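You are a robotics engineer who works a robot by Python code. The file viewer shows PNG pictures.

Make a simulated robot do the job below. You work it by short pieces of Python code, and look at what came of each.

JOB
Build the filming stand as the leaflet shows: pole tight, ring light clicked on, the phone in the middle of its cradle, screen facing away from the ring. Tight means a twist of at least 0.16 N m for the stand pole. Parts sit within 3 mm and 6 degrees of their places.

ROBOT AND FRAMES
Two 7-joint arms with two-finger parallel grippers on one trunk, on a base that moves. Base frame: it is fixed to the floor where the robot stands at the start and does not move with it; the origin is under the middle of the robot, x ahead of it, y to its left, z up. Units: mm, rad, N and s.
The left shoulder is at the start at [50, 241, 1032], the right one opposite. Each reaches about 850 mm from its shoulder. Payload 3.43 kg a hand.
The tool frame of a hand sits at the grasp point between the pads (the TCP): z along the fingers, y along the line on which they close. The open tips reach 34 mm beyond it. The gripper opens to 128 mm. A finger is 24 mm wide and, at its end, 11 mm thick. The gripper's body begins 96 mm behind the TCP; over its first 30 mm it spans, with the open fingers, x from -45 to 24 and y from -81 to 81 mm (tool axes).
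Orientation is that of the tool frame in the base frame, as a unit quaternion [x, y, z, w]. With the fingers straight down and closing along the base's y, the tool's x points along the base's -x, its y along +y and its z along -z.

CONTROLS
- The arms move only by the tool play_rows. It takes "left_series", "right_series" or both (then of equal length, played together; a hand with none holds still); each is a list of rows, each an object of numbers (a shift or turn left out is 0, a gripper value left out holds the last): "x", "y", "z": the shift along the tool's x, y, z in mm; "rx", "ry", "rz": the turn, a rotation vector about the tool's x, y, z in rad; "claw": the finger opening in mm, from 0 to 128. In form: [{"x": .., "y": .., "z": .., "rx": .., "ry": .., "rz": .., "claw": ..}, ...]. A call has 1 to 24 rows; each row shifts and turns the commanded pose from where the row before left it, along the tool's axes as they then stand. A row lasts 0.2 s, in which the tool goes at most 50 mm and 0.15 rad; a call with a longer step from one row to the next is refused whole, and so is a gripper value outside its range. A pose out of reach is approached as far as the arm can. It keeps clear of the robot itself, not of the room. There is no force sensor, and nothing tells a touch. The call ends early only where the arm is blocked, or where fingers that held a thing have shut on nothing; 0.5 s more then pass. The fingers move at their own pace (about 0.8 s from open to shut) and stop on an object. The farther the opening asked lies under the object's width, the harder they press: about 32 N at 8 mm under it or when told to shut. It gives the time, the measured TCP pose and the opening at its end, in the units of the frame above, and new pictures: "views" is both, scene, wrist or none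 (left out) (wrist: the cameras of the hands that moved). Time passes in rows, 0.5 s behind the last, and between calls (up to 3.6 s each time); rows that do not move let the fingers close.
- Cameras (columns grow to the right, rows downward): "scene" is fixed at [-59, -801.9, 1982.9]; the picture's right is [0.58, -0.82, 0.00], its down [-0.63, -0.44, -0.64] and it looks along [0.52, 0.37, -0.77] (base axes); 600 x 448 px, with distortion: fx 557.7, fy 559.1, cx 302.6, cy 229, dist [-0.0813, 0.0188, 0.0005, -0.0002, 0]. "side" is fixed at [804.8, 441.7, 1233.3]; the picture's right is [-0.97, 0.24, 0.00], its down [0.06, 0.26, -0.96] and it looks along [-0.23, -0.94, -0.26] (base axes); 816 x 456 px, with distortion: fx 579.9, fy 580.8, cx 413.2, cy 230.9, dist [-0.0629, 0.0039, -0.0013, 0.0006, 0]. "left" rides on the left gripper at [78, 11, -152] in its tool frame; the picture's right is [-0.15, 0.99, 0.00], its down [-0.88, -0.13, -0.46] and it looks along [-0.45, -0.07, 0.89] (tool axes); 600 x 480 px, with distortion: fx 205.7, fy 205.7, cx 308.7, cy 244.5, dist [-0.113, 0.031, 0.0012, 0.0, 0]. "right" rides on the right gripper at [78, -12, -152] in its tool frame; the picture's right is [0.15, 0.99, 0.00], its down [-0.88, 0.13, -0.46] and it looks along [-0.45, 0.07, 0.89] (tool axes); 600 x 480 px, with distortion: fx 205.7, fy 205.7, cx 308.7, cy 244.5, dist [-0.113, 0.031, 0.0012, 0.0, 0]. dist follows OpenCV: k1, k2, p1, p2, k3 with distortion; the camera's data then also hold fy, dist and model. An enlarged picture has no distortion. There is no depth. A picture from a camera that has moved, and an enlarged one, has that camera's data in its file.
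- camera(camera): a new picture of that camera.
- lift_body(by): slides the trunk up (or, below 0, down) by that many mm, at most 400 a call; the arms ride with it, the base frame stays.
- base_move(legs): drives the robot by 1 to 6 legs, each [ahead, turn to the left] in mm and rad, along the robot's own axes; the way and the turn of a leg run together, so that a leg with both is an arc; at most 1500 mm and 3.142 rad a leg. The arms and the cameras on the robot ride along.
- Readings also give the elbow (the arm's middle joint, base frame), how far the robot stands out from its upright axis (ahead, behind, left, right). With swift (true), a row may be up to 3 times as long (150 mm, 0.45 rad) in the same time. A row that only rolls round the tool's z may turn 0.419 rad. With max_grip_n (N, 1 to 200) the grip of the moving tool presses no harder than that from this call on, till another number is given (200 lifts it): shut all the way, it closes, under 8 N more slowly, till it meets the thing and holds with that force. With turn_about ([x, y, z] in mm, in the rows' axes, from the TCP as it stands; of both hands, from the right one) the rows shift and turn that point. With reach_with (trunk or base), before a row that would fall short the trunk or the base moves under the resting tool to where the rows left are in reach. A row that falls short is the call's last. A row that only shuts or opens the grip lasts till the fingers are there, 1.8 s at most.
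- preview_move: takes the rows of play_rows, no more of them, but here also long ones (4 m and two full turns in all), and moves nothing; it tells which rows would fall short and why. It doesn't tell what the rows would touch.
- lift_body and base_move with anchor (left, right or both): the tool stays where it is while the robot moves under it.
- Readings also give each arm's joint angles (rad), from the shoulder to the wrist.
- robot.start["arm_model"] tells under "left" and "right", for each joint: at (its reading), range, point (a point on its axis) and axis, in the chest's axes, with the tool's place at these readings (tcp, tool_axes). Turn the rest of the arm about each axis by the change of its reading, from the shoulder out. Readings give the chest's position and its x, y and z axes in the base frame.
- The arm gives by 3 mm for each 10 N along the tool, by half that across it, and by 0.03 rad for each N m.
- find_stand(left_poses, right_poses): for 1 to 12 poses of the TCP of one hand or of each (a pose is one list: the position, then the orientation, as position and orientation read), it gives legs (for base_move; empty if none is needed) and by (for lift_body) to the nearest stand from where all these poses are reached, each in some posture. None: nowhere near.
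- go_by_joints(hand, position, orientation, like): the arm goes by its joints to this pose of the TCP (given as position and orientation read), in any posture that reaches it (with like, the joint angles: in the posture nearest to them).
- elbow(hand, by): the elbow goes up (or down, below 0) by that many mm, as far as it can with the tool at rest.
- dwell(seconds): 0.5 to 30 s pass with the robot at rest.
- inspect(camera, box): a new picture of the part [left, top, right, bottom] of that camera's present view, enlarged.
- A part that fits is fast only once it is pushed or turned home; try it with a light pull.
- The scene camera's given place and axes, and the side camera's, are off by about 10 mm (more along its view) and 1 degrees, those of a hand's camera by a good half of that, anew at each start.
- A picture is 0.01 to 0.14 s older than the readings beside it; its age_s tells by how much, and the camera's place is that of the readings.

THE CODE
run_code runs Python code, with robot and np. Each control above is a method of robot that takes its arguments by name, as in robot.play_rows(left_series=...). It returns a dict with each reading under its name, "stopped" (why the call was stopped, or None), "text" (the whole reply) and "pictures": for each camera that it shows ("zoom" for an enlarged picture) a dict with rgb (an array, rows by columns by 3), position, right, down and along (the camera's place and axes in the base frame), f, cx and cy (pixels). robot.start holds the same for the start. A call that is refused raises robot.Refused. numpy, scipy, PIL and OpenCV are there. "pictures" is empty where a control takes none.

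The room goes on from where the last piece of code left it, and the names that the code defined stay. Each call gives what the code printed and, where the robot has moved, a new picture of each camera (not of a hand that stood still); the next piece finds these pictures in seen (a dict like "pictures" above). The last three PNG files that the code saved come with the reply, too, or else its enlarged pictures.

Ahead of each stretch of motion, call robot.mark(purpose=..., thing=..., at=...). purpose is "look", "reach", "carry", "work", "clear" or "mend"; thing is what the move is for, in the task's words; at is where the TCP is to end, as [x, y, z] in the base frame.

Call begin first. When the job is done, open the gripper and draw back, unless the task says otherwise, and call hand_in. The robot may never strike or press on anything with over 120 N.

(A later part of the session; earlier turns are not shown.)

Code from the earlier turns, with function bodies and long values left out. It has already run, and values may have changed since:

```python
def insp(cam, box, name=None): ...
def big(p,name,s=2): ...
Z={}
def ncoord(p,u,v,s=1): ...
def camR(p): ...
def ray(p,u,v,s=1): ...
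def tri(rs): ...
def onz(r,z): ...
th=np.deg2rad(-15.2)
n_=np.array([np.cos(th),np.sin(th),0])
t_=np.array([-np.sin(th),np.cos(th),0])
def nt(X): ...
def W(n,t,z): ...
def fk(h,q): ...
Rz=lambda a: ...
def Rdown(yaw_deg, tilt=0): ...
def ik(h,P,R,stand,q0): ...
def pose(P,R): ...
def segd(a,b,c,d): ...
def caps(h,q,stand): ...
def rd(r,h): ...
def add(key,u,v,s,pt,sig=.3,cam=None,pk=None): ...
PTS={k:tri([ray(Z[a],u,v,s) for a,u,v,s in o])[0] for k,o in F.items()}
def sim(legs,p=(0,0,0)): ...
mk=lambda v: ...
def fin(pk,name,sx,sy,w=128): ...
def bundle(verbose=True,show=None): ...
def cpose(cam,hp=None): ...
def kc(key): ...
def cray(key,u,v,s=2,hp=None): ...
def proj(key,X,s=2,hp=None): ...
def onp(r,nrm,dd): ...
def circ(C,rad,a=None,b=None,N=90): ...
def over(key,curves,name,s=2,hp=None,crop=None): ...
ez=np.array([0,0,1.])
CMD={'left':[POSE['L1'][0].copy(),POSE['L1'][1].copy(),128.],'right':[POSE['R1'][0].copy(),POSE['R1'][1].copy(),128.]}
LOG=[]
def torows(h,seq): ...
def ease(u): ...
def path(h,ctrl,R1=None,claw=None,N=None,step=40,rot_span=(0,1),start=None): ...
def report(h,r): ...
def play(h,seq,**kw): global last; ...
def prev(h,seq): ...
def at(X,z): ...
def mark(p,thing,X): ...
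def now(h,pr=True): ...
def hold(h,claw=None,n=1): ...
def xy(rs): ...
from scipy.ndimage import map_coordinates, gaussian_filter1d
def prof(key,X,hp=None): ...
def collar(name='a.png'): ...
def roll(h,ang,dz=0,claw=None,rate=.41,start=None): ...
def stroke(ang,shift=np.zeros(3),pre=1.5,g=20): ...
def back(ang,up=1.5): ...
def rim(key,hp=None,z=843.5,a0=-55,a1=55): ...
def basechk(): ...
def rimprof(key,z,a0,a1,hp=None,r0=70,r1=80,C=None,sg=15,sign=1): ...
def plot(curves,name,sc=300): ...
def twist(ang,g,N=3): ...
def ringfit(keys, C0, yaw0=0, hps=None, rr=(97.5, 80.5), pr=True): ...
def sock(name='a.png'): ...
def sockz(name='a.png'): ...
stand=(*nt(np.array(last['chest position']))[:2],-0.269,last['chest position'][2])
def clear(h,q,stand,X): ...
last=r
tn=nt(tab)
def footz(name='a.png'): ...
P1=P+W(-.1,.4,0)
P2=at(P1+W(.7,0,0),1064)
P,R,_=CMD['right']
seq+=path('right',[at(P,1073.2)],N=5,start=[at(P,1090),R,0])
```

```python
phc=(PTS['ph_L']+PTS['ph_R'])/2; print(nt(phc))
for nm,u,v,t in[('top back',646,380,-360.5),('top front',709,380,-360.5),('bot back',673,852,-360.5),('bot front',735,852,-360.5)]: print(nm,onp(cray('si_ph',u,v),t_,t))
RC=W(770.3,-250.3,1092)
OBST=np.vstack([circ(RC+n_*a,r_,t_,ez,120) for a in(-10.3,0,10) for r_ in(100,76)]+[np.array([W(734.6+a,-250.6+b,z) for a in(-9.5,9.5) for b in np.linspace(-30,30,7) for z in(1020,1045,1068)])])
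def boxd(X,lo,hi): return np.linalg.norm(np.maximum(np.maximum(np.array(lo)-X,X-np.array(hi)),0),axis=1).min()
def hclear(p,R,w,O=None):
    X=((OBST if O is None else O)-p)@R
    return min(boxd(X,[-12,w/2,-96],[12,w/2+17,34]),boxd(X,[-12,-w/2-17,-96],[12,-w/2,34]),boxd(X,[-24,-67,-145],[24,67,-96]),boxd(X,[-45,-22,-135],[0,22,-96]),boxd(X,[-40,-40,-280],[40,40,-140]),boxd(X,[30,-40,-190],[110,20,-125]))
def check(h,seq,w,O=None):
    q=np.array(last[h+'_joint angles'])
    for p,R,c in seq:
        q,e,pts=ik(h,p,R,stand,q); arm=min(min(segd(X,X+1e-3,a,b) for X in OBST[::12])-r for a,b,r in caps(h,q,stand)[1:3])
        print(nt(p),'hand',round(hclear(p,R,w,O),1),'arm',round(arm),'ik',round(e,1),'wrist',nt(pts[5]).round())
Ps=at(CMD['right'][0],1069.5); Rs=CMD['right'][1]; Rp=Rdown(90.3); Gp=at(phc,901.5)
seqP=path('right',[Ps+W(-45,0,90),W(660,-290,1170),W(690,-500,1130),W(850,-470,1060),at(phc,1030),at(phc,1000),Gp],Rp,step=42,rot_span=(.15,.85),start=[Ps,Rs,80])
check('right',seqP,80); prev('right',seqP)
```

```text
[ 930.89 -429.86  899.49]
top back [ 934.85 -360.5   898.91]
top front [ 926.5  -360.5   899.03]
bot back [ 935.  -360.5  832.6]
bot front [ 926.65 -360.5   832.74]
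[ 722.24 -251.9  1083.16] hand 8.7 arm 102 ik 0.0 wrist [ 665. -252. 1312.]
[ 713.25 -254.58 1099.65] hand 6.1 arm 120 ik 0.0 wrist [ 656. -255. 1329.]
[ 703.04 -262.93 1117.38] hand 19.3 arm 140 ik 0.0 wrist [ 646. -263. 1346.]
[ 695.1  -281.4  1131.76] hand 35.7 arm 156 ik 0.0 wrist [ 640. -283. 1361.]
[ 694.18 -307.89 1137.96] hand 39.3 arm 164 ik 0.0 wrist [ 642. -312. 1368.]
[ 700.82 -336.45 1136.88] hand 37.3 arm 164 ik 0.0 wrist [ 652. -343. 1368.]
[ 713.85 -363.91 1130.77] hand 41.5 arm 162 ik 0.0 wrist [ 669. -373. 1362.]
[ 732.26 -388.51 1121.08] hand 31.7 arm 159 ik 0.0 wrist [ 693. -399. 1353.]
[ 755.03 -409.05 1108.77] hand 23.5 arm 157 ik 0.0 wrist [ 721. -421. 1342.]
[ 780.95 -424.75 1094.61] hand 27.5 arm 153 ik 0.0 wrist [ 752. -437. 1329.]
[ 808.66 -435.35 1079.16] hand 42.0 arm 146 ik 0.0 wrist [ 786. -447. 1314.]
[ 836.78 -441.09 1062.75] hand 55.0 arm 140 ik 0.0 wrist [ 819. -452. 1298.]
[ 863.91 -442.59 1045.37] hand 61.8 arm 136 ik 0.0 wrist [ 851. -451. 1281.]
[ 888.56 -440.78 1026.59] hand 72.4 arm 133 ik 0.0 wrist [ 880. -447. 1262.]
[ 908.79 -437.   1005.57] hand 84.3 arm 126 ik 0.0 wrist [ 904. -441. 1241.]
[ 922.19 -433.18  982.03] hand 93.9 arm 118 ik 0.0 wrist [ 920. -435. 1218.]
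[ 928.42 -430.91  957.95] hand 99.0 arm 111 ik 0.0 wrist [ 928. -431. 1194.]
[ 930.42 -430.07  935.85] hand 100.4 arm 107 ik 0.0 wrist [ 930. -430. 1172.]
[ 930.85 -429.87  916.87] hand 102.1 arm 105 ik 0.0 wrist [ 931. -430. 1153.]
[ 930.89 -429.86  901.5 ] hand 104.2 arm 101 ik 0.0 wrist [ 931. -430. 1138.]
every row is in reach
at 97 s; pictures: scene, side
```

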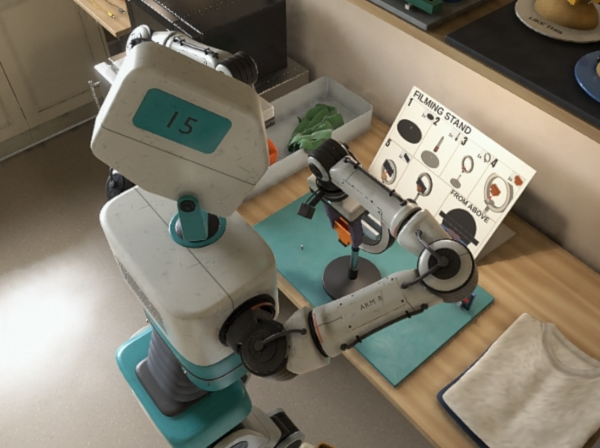

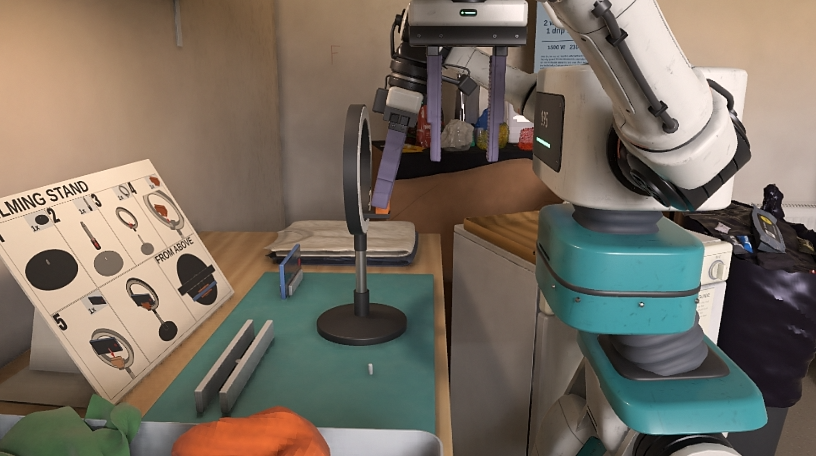

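```python
mark('work','phone cradle',Ps); play('right',path('right',[Ps],N=2)); footz()
mark('clear','phone cradle',Ps); play('right',hold('right',86))
seqP[8]=(seqP[8][0],seqP[8][1],46)
mark('reach','phone',Gp); play('right',seqP); hp=now('right')
Z['r8']=insp('right',[235,150,385,320]); big(Z['r8'],'a.png')
Z['si_16']=insp('side',[355,178,410,222]); big(Z['si_16'],'b.png')
Z['sc_16']=insp('scene',[324,213,374,253]); big(Z['sc_16'],'c.png')
print(proj('r8',PTS['ph_L'],2,hp),proj('r8',PTS['ph_R'],2,hp))
```

```text
right t 97.4 cmd [ 729.26 -251.41 1069.5 ] meas-cmd [0.8  1.48 5.2 ] rot mrad [ 0.28 -4.48  5.26] w 59.5 q [2.063, 0.476, -1.578, 2.049, 1.812, -1.564, 1.571] stopped None
["right joints allow a turn about the tool's z of: [2.094, -4.538]"]
foot z 1026.45 bracket underside 1018.5 diff 7.95
right t 98.2 cmd [ 729.26 -251.41 1069.5 ] meas-cmd [0.29 0.31 1.3 ] rot mrad [-2.93 -4.14 -4.6 ] w 86.3 q [2.058, 0.48, -1.58, 2.056, 1.805, -1.559, 1.562] stopped None
["right joints allow a turn about the tool's z of: [2.094, -4.538]"]
right t 102.7 cmd [ 930.89 -429.86  901.5 ] meas-cmd [-0.17  1.7   1.5 ] rot mrad [-4.39 -0.85 -3.45] w 46.7 q [1.548, 0.581, -1.604, 1.178, 1.574, -1.524, -0.986] stopped None
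["right joints allow a turn about the tool's z of: [3.84, -1.92]"]
by cam: meas-cmd [-0.43 -0.38  0.57] [-2.35 -1.77 -5.89]
[[545.35 835.01]] [[673.23  78.83]]
at 103 s; pictures: scene, right, side, a.png, b.png, c.png
```

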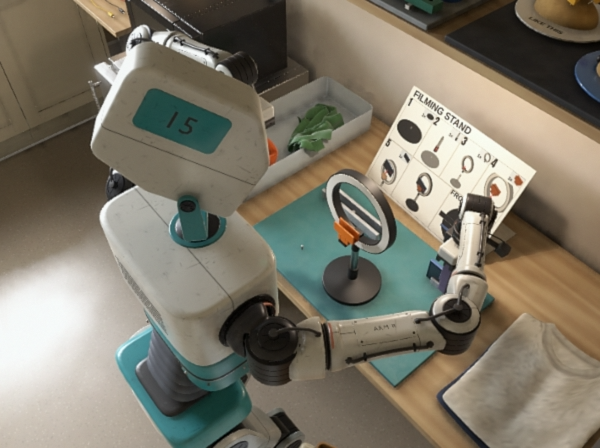

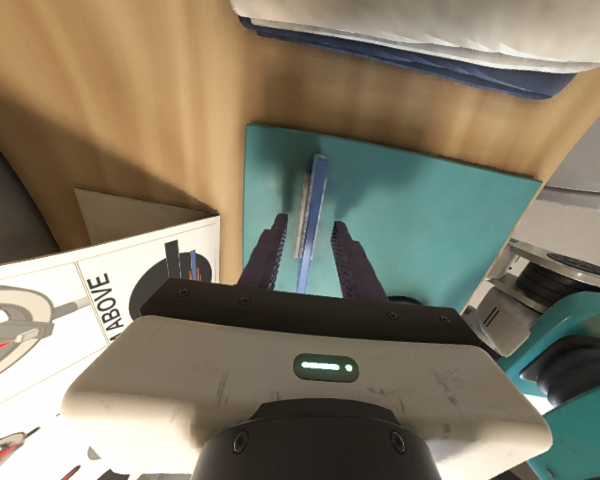

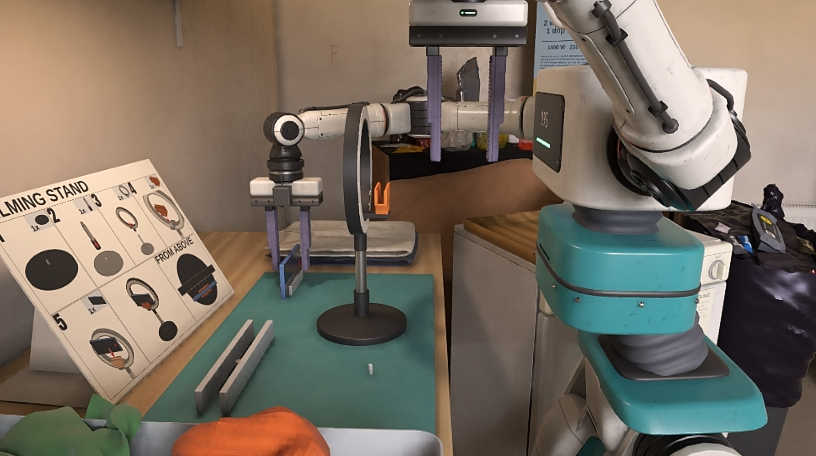

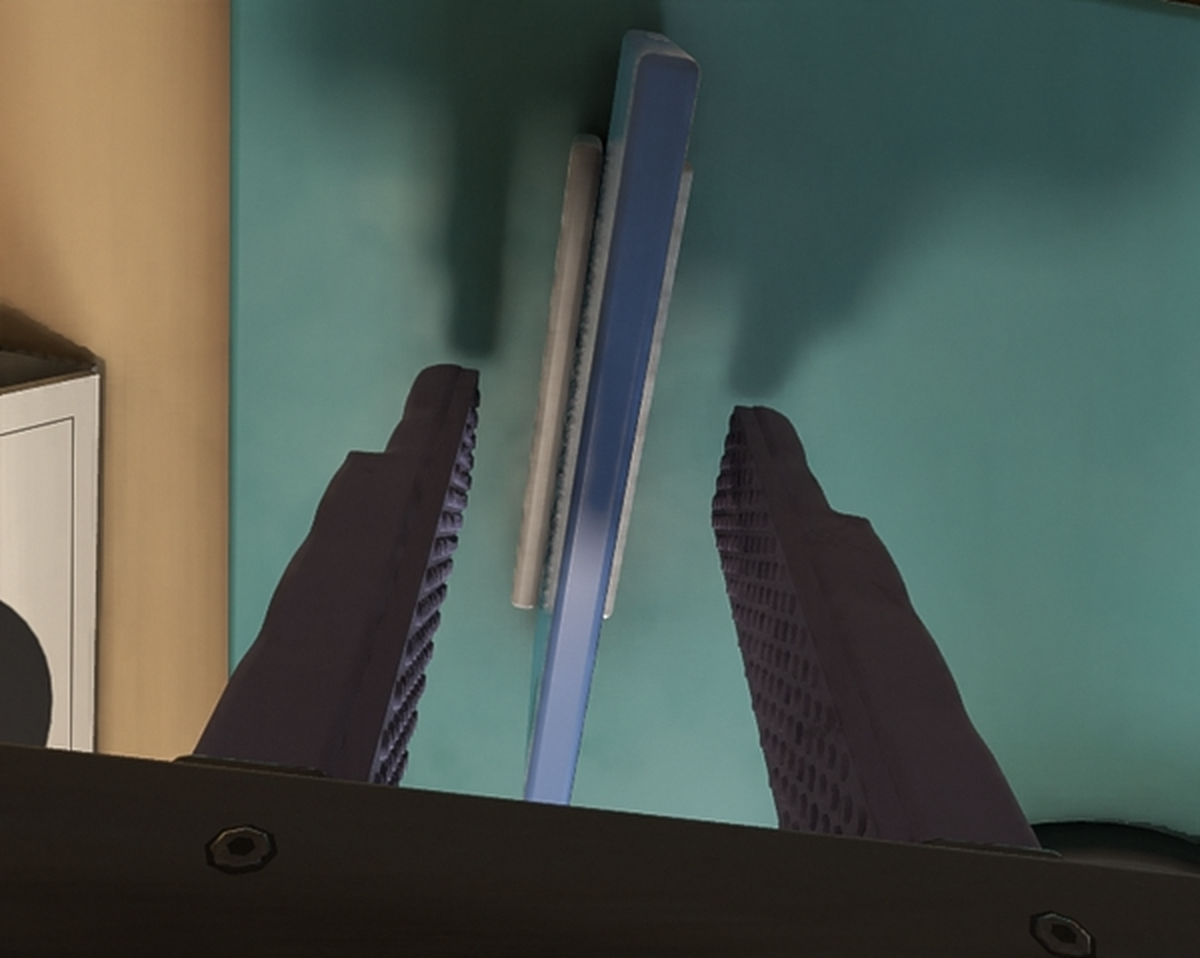

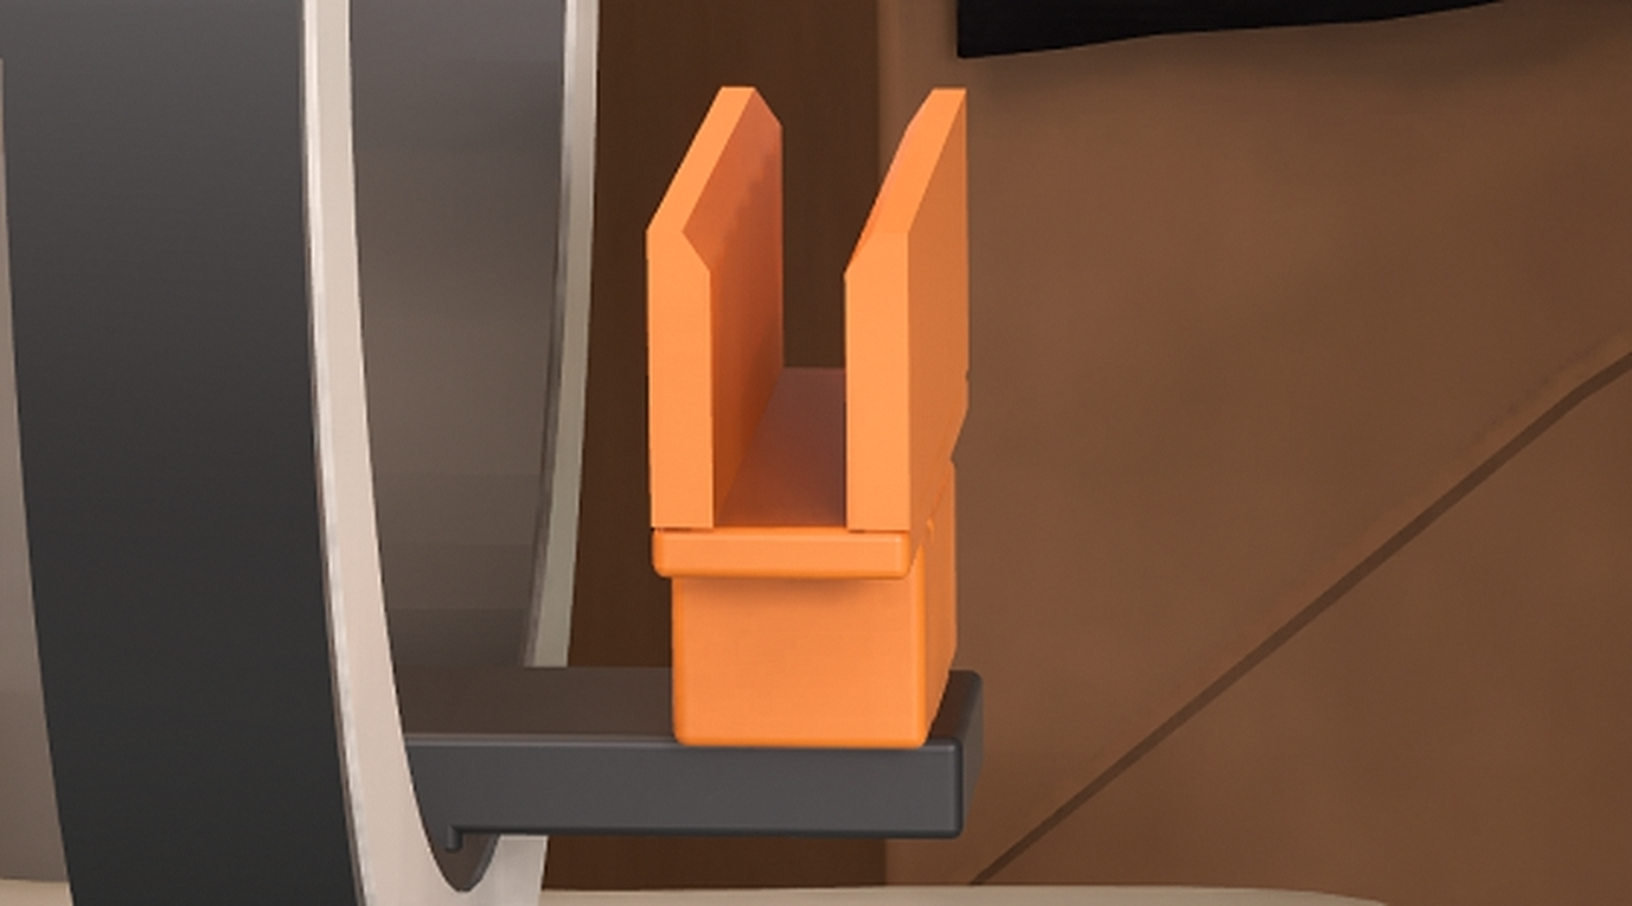

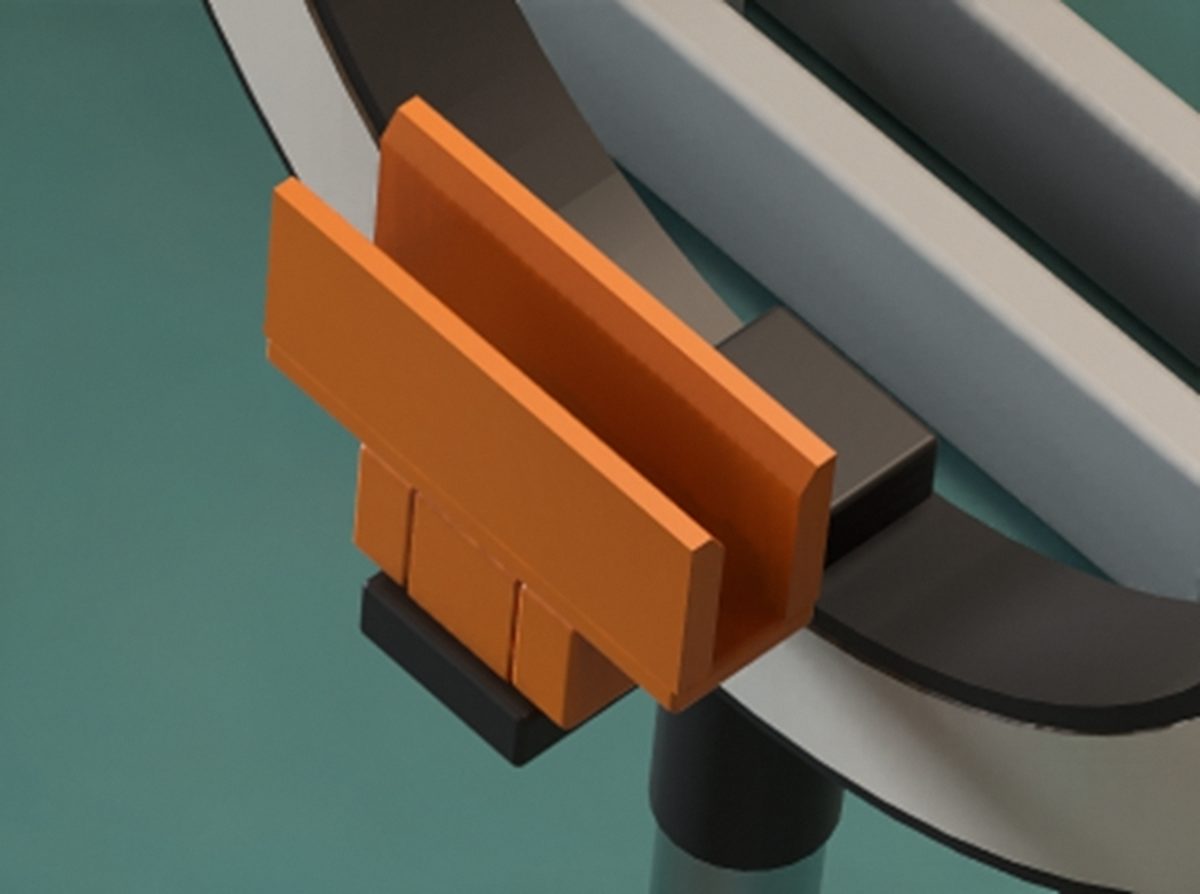

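```python
C3={k:tri([cray('sc_16',*a),cray('si_16',*b)]) for k,(a,b) in {'nL':((283,182),(890,233)),'fL':((409,101),(665,231)),'nR':((702,546),(949,89)),'fR':((827,462),(737,87))}.items()}
for k,v in C3.items(): print(k,nt(v[0]),v[1])
c3=np.mean([v[0] for v in C3.values()],0); d=nt(C3['nL'][0]+C3['fL'][0]-C3['nR'][0]-C3['fR'][0]); yaw3=np.arctan2(-d[0],d[1]); print(nt(c3),yaw3)
print('slot',onp(cray('si_16',713,527),t_,nt(c3)[1]+30),onp(cray('si_16',846,528),t_,nt(c3)[1]+30))
for u,v in[(669,53),(636,66),(700,72),(525,797),(569,801)]:
    X=onz(cray('r8',u,v,2,hp),899.2); print(nt(X),hp[1].T@(X-hp[0]))
Z['sc_17']=insp('scene',[410,252,495,318]); big(Z['sc_17'],'a.png')
def phone_edges(C,R,L=140,H=67,T=8.4):
    out=[]
    for a in(-T/2,T/2): out.append(np.array([C+R@[a,b,c] for b,c in[(-L/2,0),(L/2,0),(L/2,-H),(-L/2,-H),(-L/2,0)]]))
    return out
over('sc_ph',phone_edges(at(phc,899.2),Rz(th+.004)),'b.png')
```

```text
nL [ 726.23 -220.44 1068.42] [0.03, 0.03]
fL [ 742.79 -220.55 1068.44] [0.12, 0.12]
nR [ 726.34 -280.49 1068.3 ] [0.03, 0.03]
fR [ 742.85 -280.52 1068.28] [0.06, 0.06]
[ 734.55 -250.5  1068.36] 0.0014067096900249917
slot [ 739.45 -220.5  1046.33] [ 729.65 -220.5  1046.36]
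[ 932.4  -501.78  899.2 ] [71.56 -1.15  2.74]
[ 936.6  -499.46  899.2 ] [69.29 -5.38  2.73]
[ 927.71 -500.05  899.2 ] [69.78  3.52  2.75]
[ 935.6  -369.49  899.2 ] [-60.69  -5.82   2.96]
[ 927.18 -369.77  899.2 ] [-60.5    2.6    2.98]
at 103 s; pictures: a.png, b.png
```

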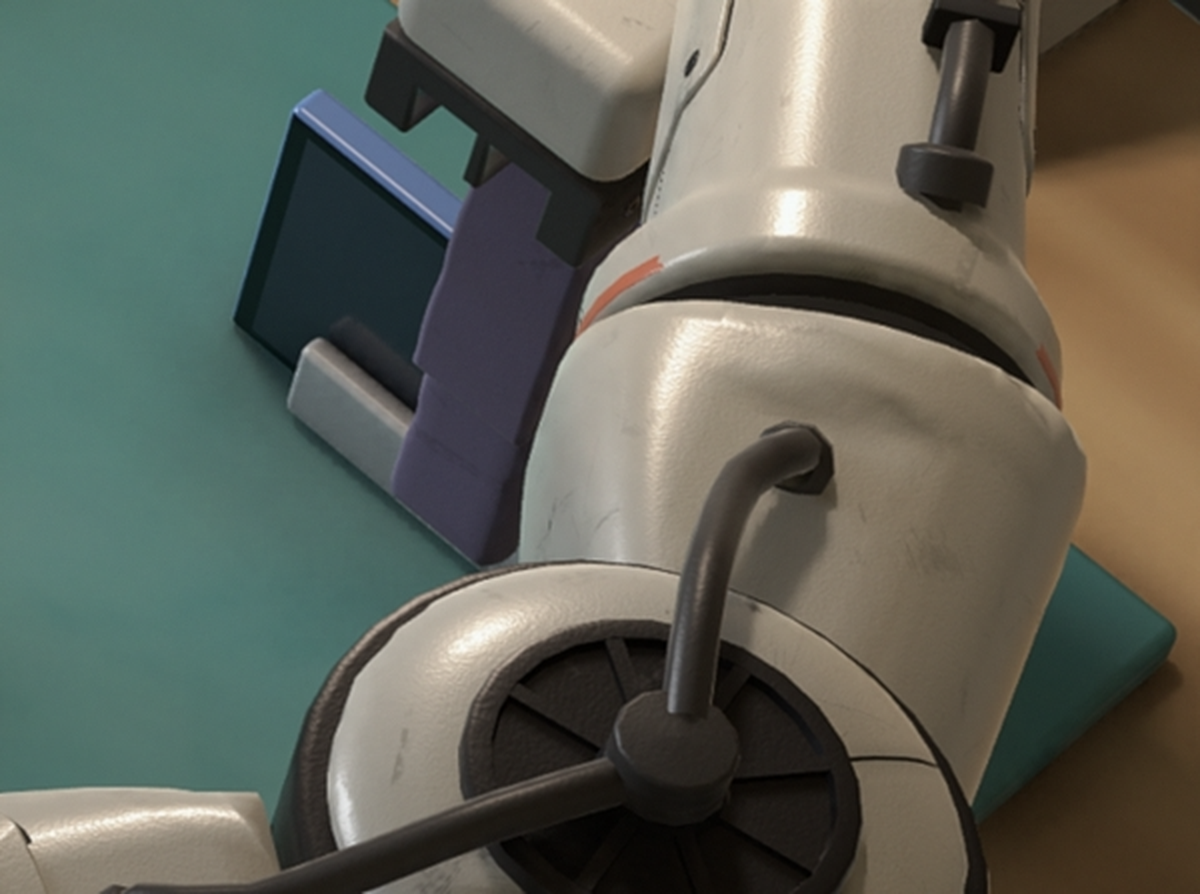

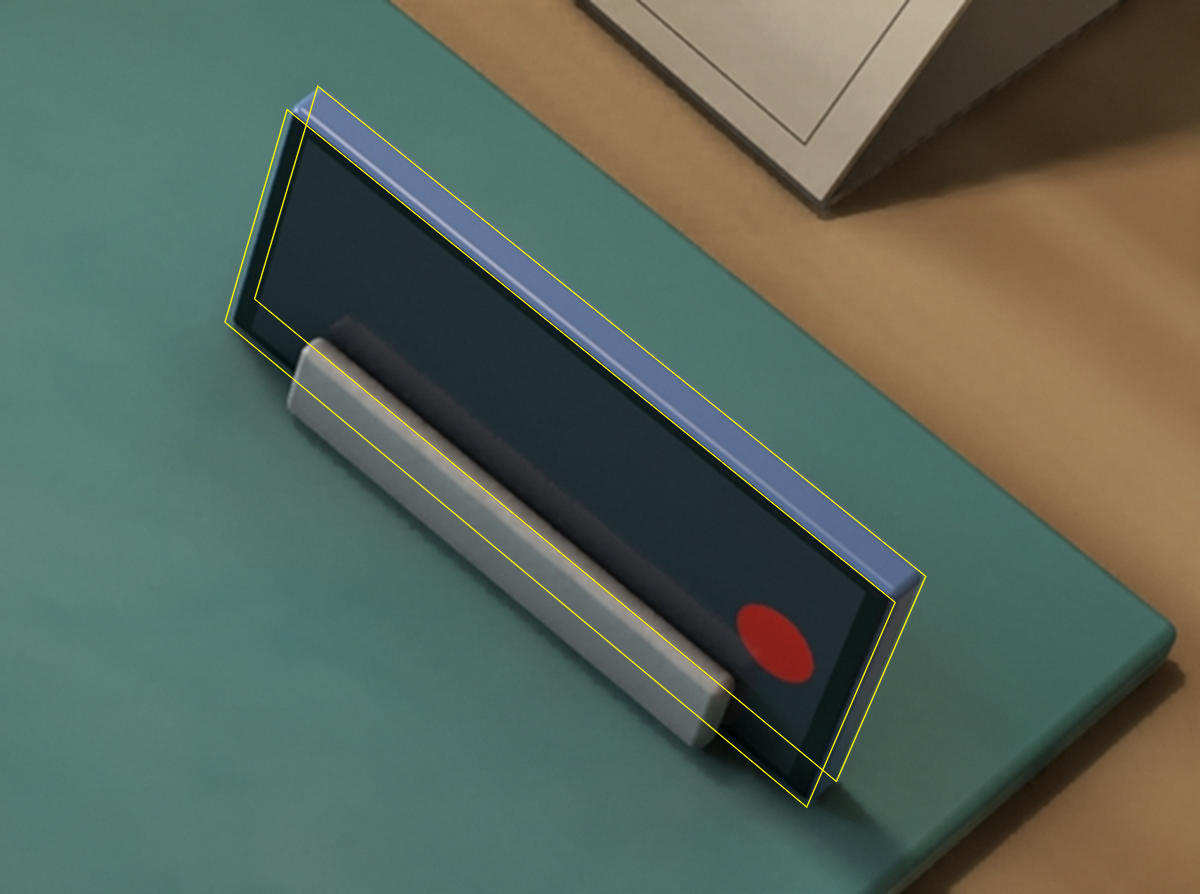

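```python
P,R,_=CMD['right']; Pg=P+R@[1.5,-1,0]
mark('reach','phone',Pg)
r=play('right',[(Pg,R,20),(Pg,R,0)]); hpg=now('right')
Z['r9']=insp('right',[235,150,385,320]); big(Z['r9'],'a.png')
Ph=at(c3,1144.5)+W(.5,-1.5,0); Rh=Rz(yaw3-.004)@R
seqC=path('right',[Pg+W(0,0,90),Pg+W(0,-15,120),W(760,-500,1040),W(650,-490,1160),W(715,-330,1175),W(725,-255,1168),Ph],Rh,step=36)
check('right',seqC,8.5); print([round(boxd((OBST-p)@R_,[-71,-4.5,2],[71,4.5,71]),1) for p,R_,_ in seqC]); prev('right',seqC)
```

```text
right t 103.4 cmd [ 931.89 -431.35  901.5 ] meas-cmd [0.5  1.99 2.  ] rot mrad [-4.39 -0.85 -1.87] w 8.4 q [1.548, 0.579, -1.604, 1.166, 1.574, -1.525, -0.993] stopped None
["right joints allow a turn about the tool's z of: [4.014, -1.92]"]
by cam: meas-cmd [ 0.56  0.21 -0.53] [-3.15 -0.35 -3.8 ]
[ 931.78 -431.6   917.89] hand 103.7 arm 105 ik 0.0 wrist [ 932. -432. 1154.]
[ 930.38 -432.91  938.37] hand 102.0 arm 109 ik 0.0 wrist [ 930. -433. 1174.]
[ 924.44 -436.35  961.54] hand 99.1 arm 114 ik 0.0 wrist [ 924. -436. 1198.]
[ 910.4  -442.1   984.22] hand 92.8 arm 120 ik 0.0 wrist [ 910. -442. 1220.]
[ 889.25 -448.41 1004.46] hand 85.6 arm 125 ik 0.0 wrist [ 889. -449. 1240.]
[ 863.74 -453.55 1023.23] hand 83.3 arm 128 ik 0.0 wrist [ 864. -454. 1259.]
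[ 835.79 -456.27 1041.78] hand 75.2 arm 132 ik 0.0 wrist [ 836. -456. 1278.]
[ 806.88 -455.39 1060.92] hand 73.0 arm 139 ik 0.0 wrist [ 807. -455. 1297.]
[ 778.56 -449.44 1080.95] hand 76.0 arm 150 ik 0.0 wrist [ 779. -450. 1317.]
[ 752.95 -436.86 1101.48] hand 74.5 arm 161 ik 0.0 wrist [ 753. -437. 1337.]
[ 732.8  -416.76 1121.12] hand 54.7 arm 164 ik 0.0 wrist [ 733. -417. 1357.]
[ 720.22 -390.45 1137.69] hand 34.1 arm 165 ik 0.0 wrist [ 720. -391. 1374.]
[ 715.   -361.22 1149.66] hand 23.8 arm 164 ik 0.0 wrist [ 715. -361. 1386.]
[ 715.14 -332.16 1156.91] hand 23.6 arm 160 ik 0.0 wrist [ 715. -332. 1393.]
[ 718.5  -305.19 1159.99] hand 20.2 arm 154 ik 0.0 wrist [ 718. -305. 1396.]
[ 723.5  -281.5  1159.37] hand 15.2 arm 146 ik 0.0 wrist [ 723. -282. 1395.]
[ 729.15 -262.3  1154.86] hand 9.6 arm 136 ik 0.0 wrist [ 729. -262. 1391.]
[ 735.05 -252.   1144.5 ] hand 3.7 arm 124 ik 0.0 wrist [ 735. -252. 1381.]
[np.float64(182.0), np.float64(171.7), np.float64(158.4), np.float64(140.4), np.float64(118.0), np.float64(93.2), np.float64(67.7), np.float64(43.9), np.float64(28.9), np.float64(15.8), np.float64(22.9), np.float64(35.4), np.float64(15.5), np.float64(18.8), np.float64(21.1), np.float64(20.4), np.float64(15.9), np.float64(7.1)]
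every row is in reach
at 103 s; pictures: scene, right, side, a.png
```

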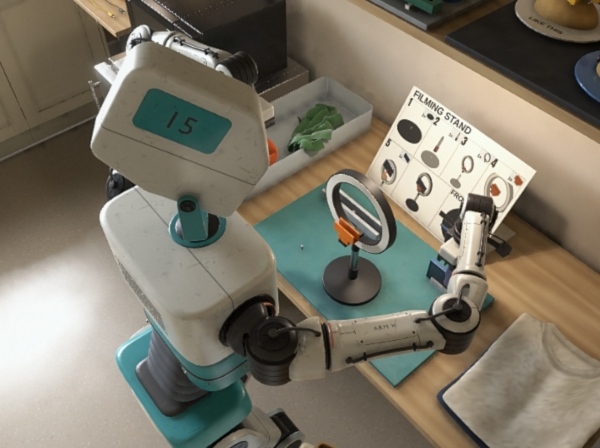

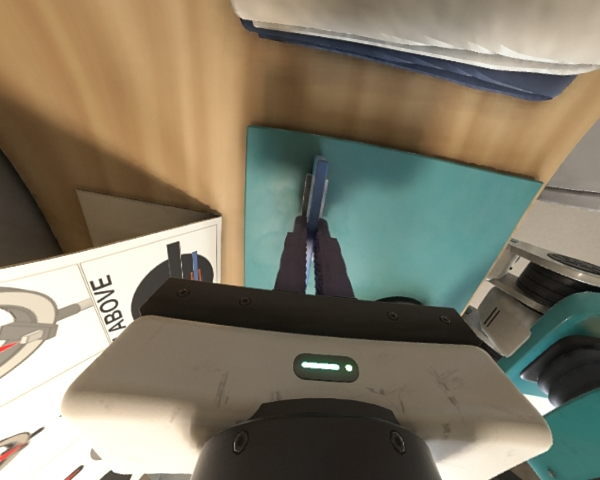

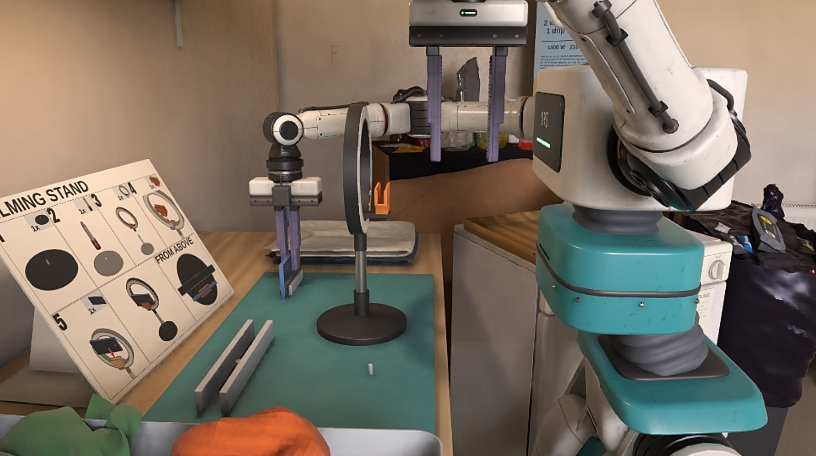

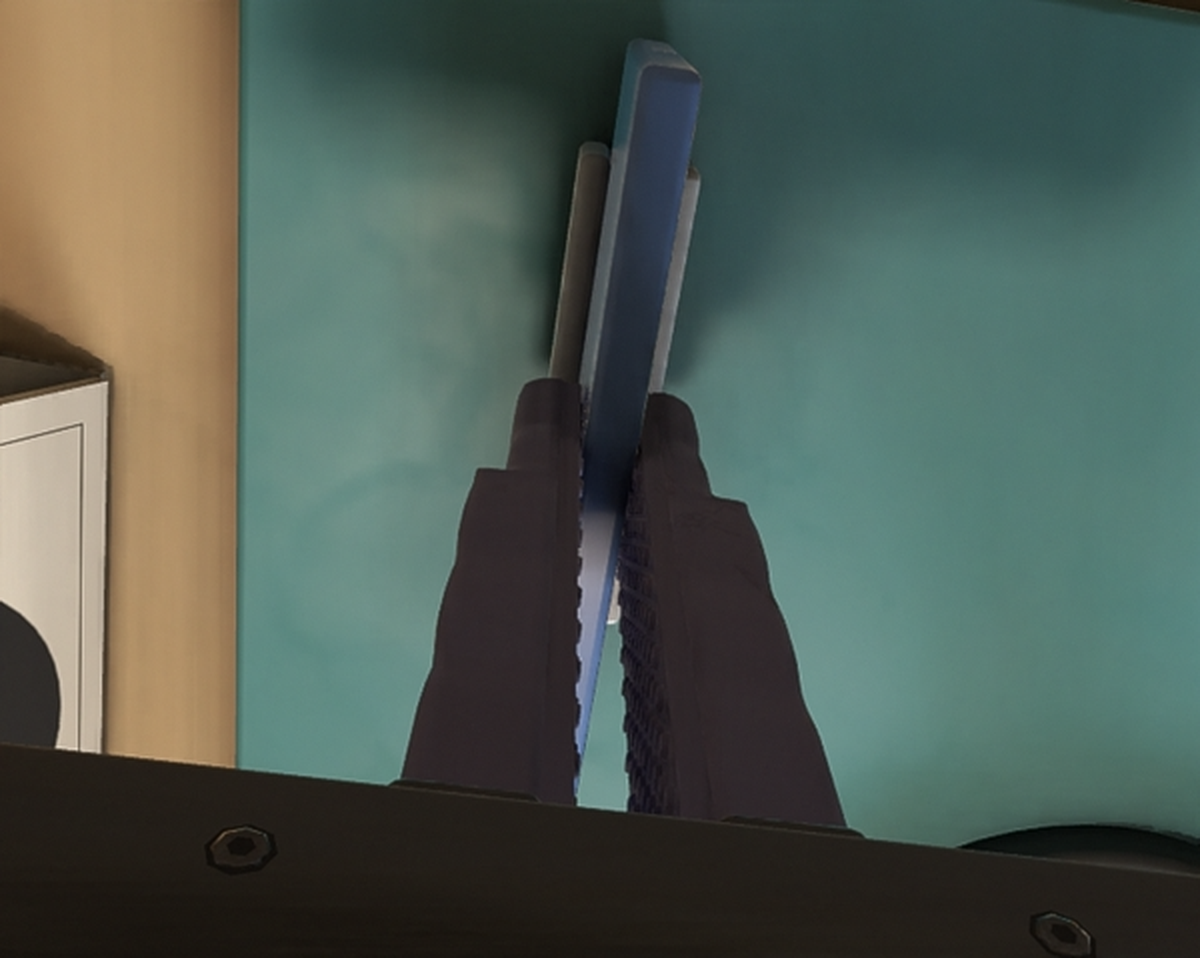

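```python
Ph=at(c3,1144.5)+W(-1,-1.5,0)
seqC=path('right',[Pg+W(0,0,90),Pg+W(0,-20,120),W(755,-520,1040),W(630,-510,1170),W(712,-335,1178),W(724,-255,1166),Ph],Rh,step=34)
print([int(boxd((OBST-p)@R_,[-71,-4.5,2],[71,4.5,71])) for p,R_,_ in seqC])
t_prev=robot.preview_move(right_series=torows('right',seqC))['text']; print(t_prev); assert 'every row' in t_prev
mark('carry','phone',Ph); play('right',seqC); hp=now('right')
Z['r10']=insp('right',[235,150,385,320]); big(Z['r10'],'a.png')
Z['si_18']=insp('side',[345,95,415,222]); big(Z['si_18'],'b.png')
Z['sc_18']=insp('scene',[305,175,400,250]); big(Z['sc_18'],'c.png')
```

```text
[182, 173, 161, 146, 128, 107, 85, 65, 49, 40, 30, 30, 41, 31, 21, 23, 22, 19, 14, 6]
every row is in reach
right t 108.0 cmd [ 733.55 -252.   1144.5 ] meas-cmd [1.77 0.29 0.2 ] rot mrad [-4.39 -0.85 -4.46] w 8.4 q [2.117, 0.412, -1.52, 1.688, 2.112, -1.766, -0.239] stopped None
["right joints allow a turn about the tool's z of: [3.84, -2.793]"]
by cam: meas-cmd [-0.17 -0.34  0.26] [-0.84 -1.9  -6.78]
at 108 s; pictures: scene, right, side, a.png, b.png, c.png
```

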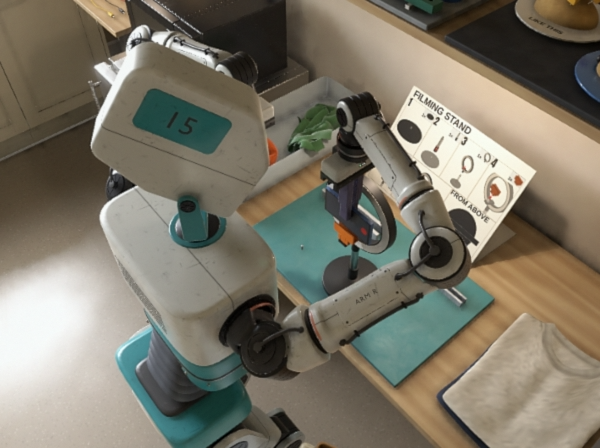

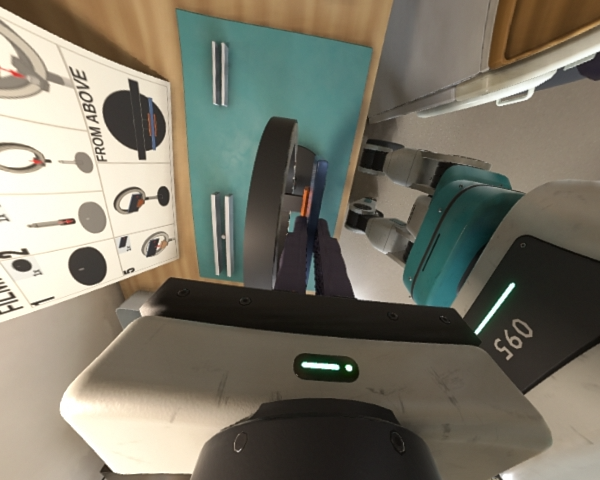

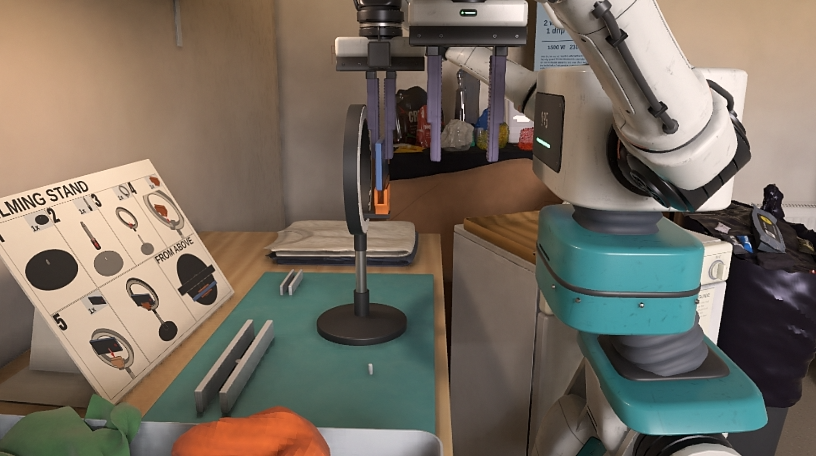

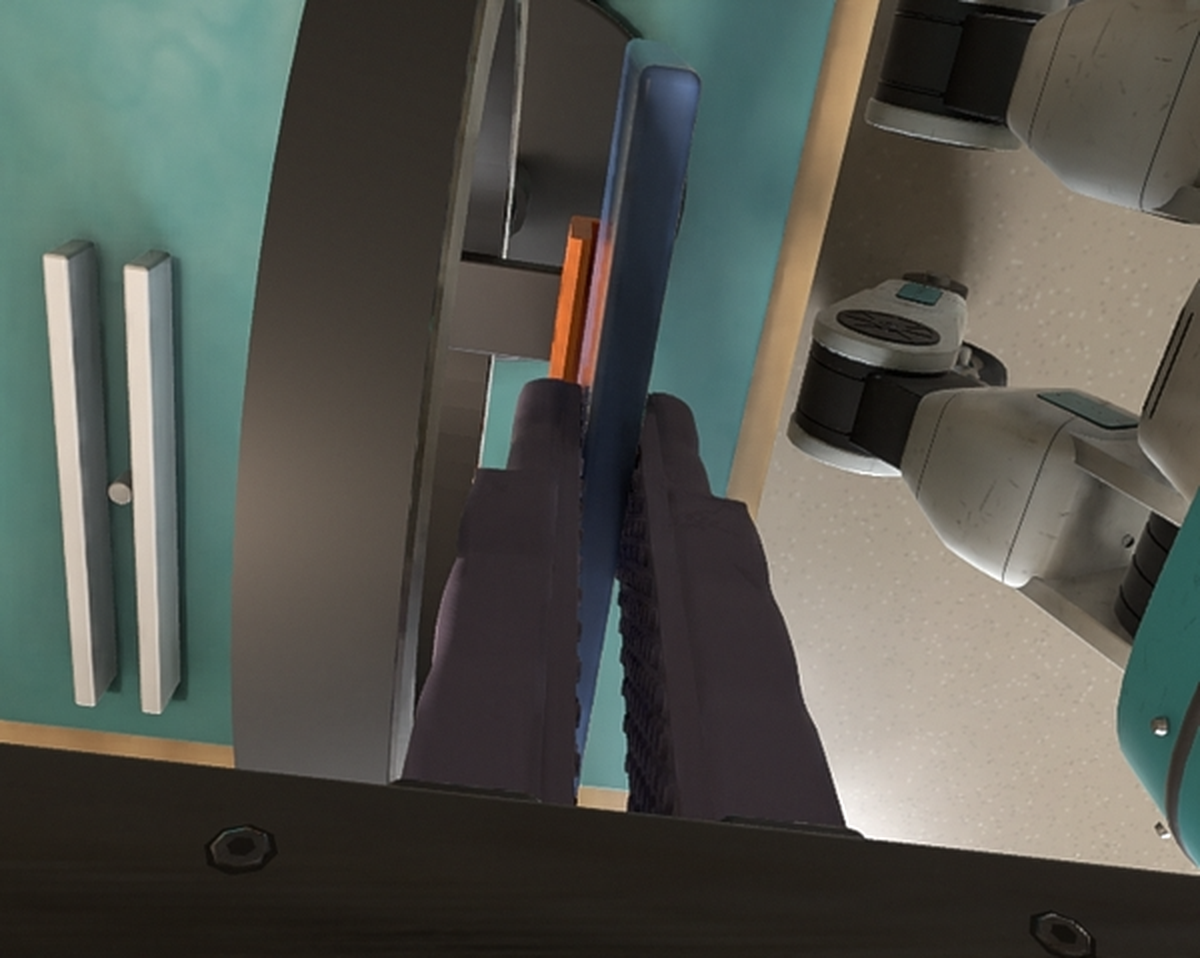

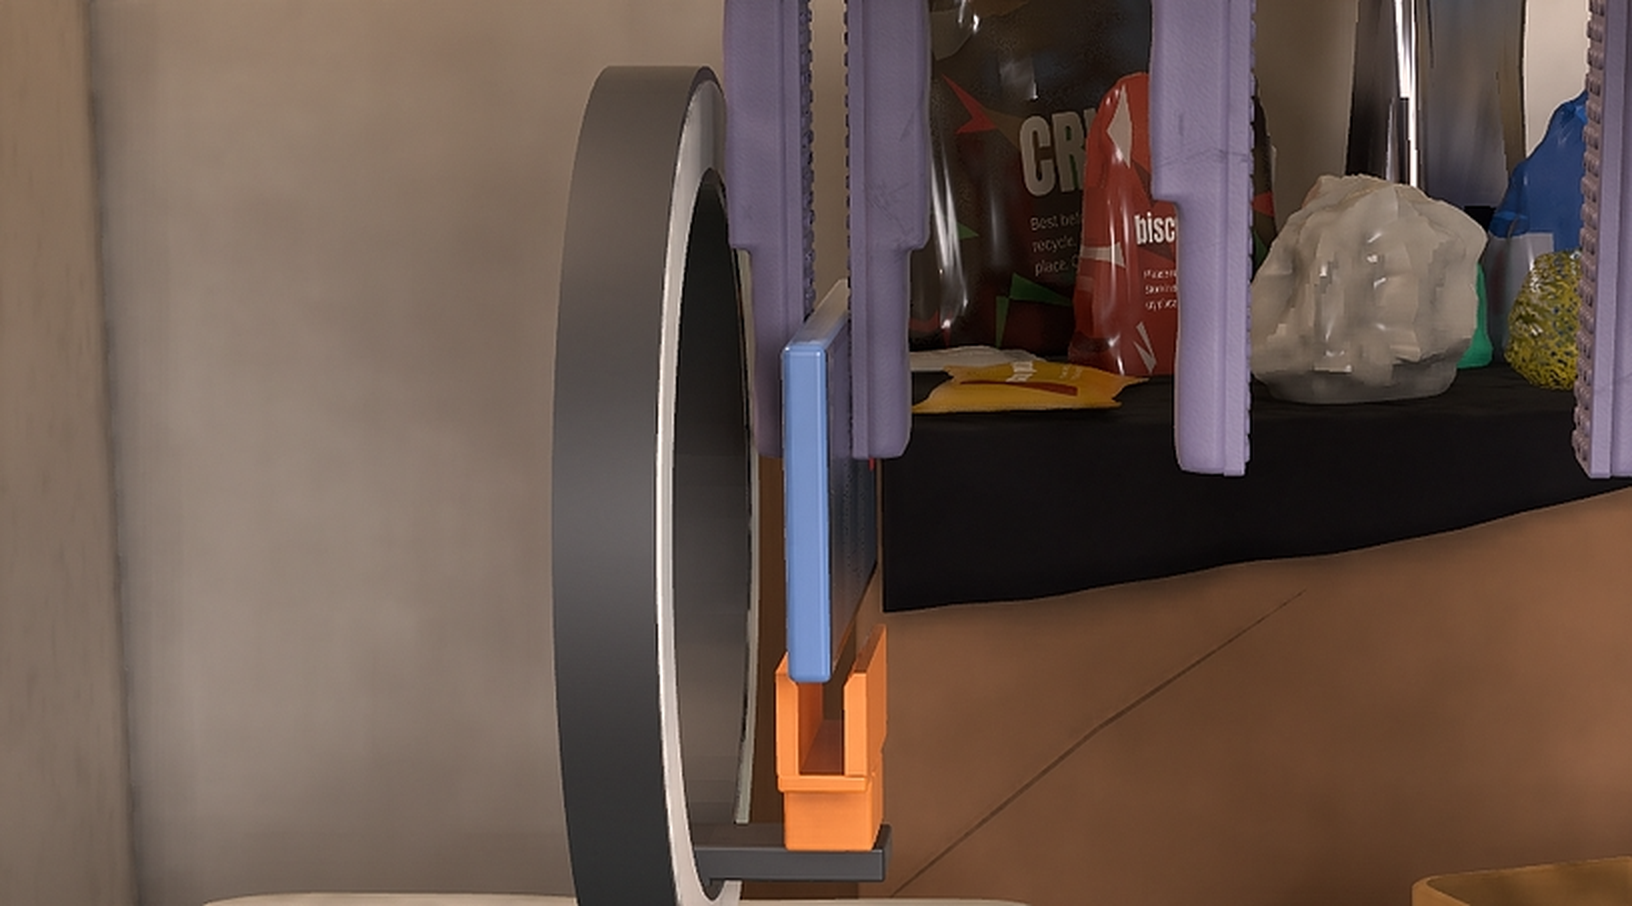

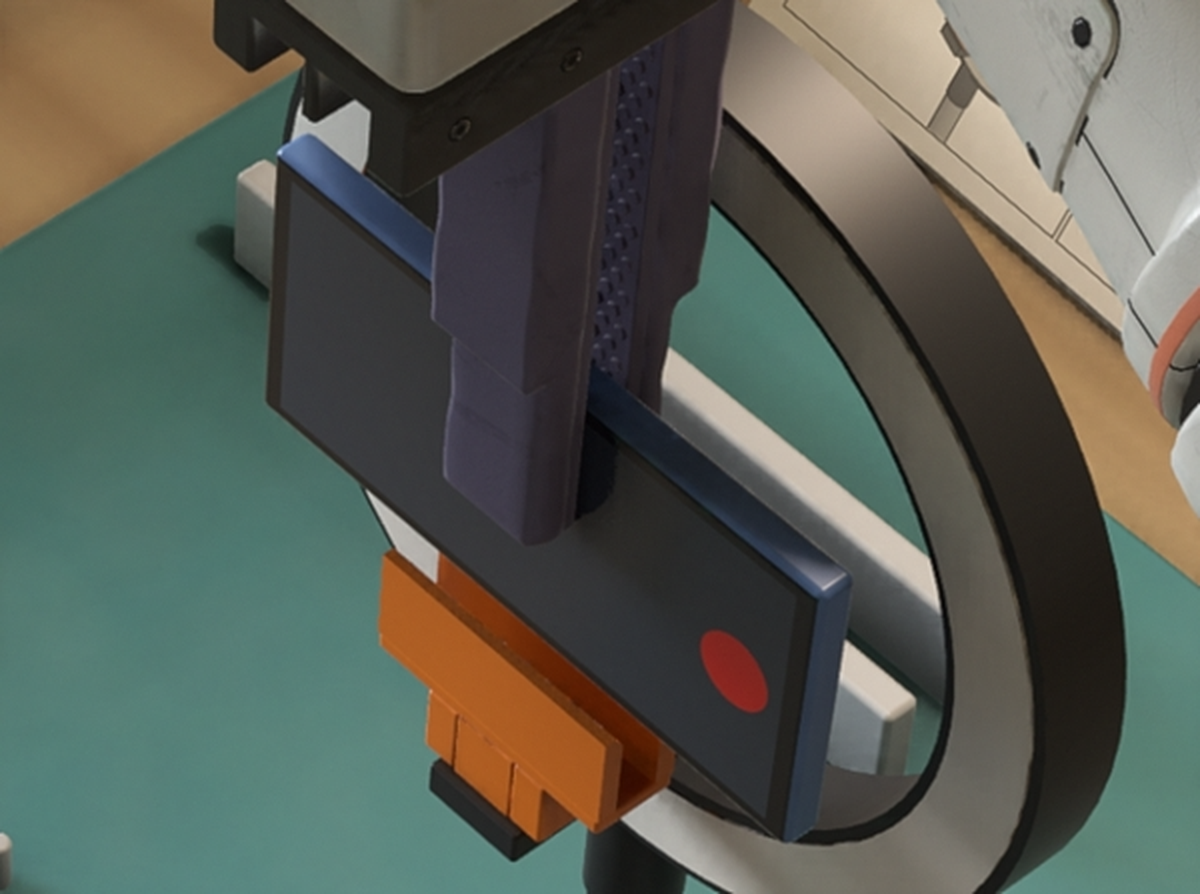

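```python
Z['si_19']=insp('side',[362,160,402,205]); big(Z['si_19'],'a.png')
for u,v in[(783,350),(827,350),(789,678),(831,678)]: print(onp(cray('si_18',u,v),t_,-181.5))
print('far bottom front',onp(cray('si_18',877,570),t_,-320))
x=[onp(cray('sc_18',u,v),n_,729.7) for u,v in[(278,160),(267,401),(818,599),(784,838)]]; print(x,np.mean(x,0))
x=[onp(cray('sc_18',u,v),n_,725.05) for u,v in[(384,556),(607,743)]]; print(x,np.mean(x,0))
over('sc_18',phone_edges(W(734,-251.2,1141.7),Rz(th+.002),138.5,67),'b.png')
```

```text
[ 737.76 -181.5  1140.59]
[ 729.05 -181.5  1140.65]
[ 737.46 -181.5  1074.75]
[ 728.97 -181.5  1074.84]
far bottom front [ 730.09 -320.   1073.9 ]
[array([ 729.7 , -182.05, 1138.8 ]), array([ 729.7 , -182.15, 1074.62]), array([ 729.7 , -320.14, 1141.5 ]), array([ 729.7 , -320.35, 1076.91])] [ 729.7  -251.17 1107.96]
[array([ 725.05, -220.53, 1067.82]), array([ 725.05, -280.47, 1069.57])] [ 725.05 -250.5  1068.7 ]
at 108 s; pictures: a.png, b.png
```

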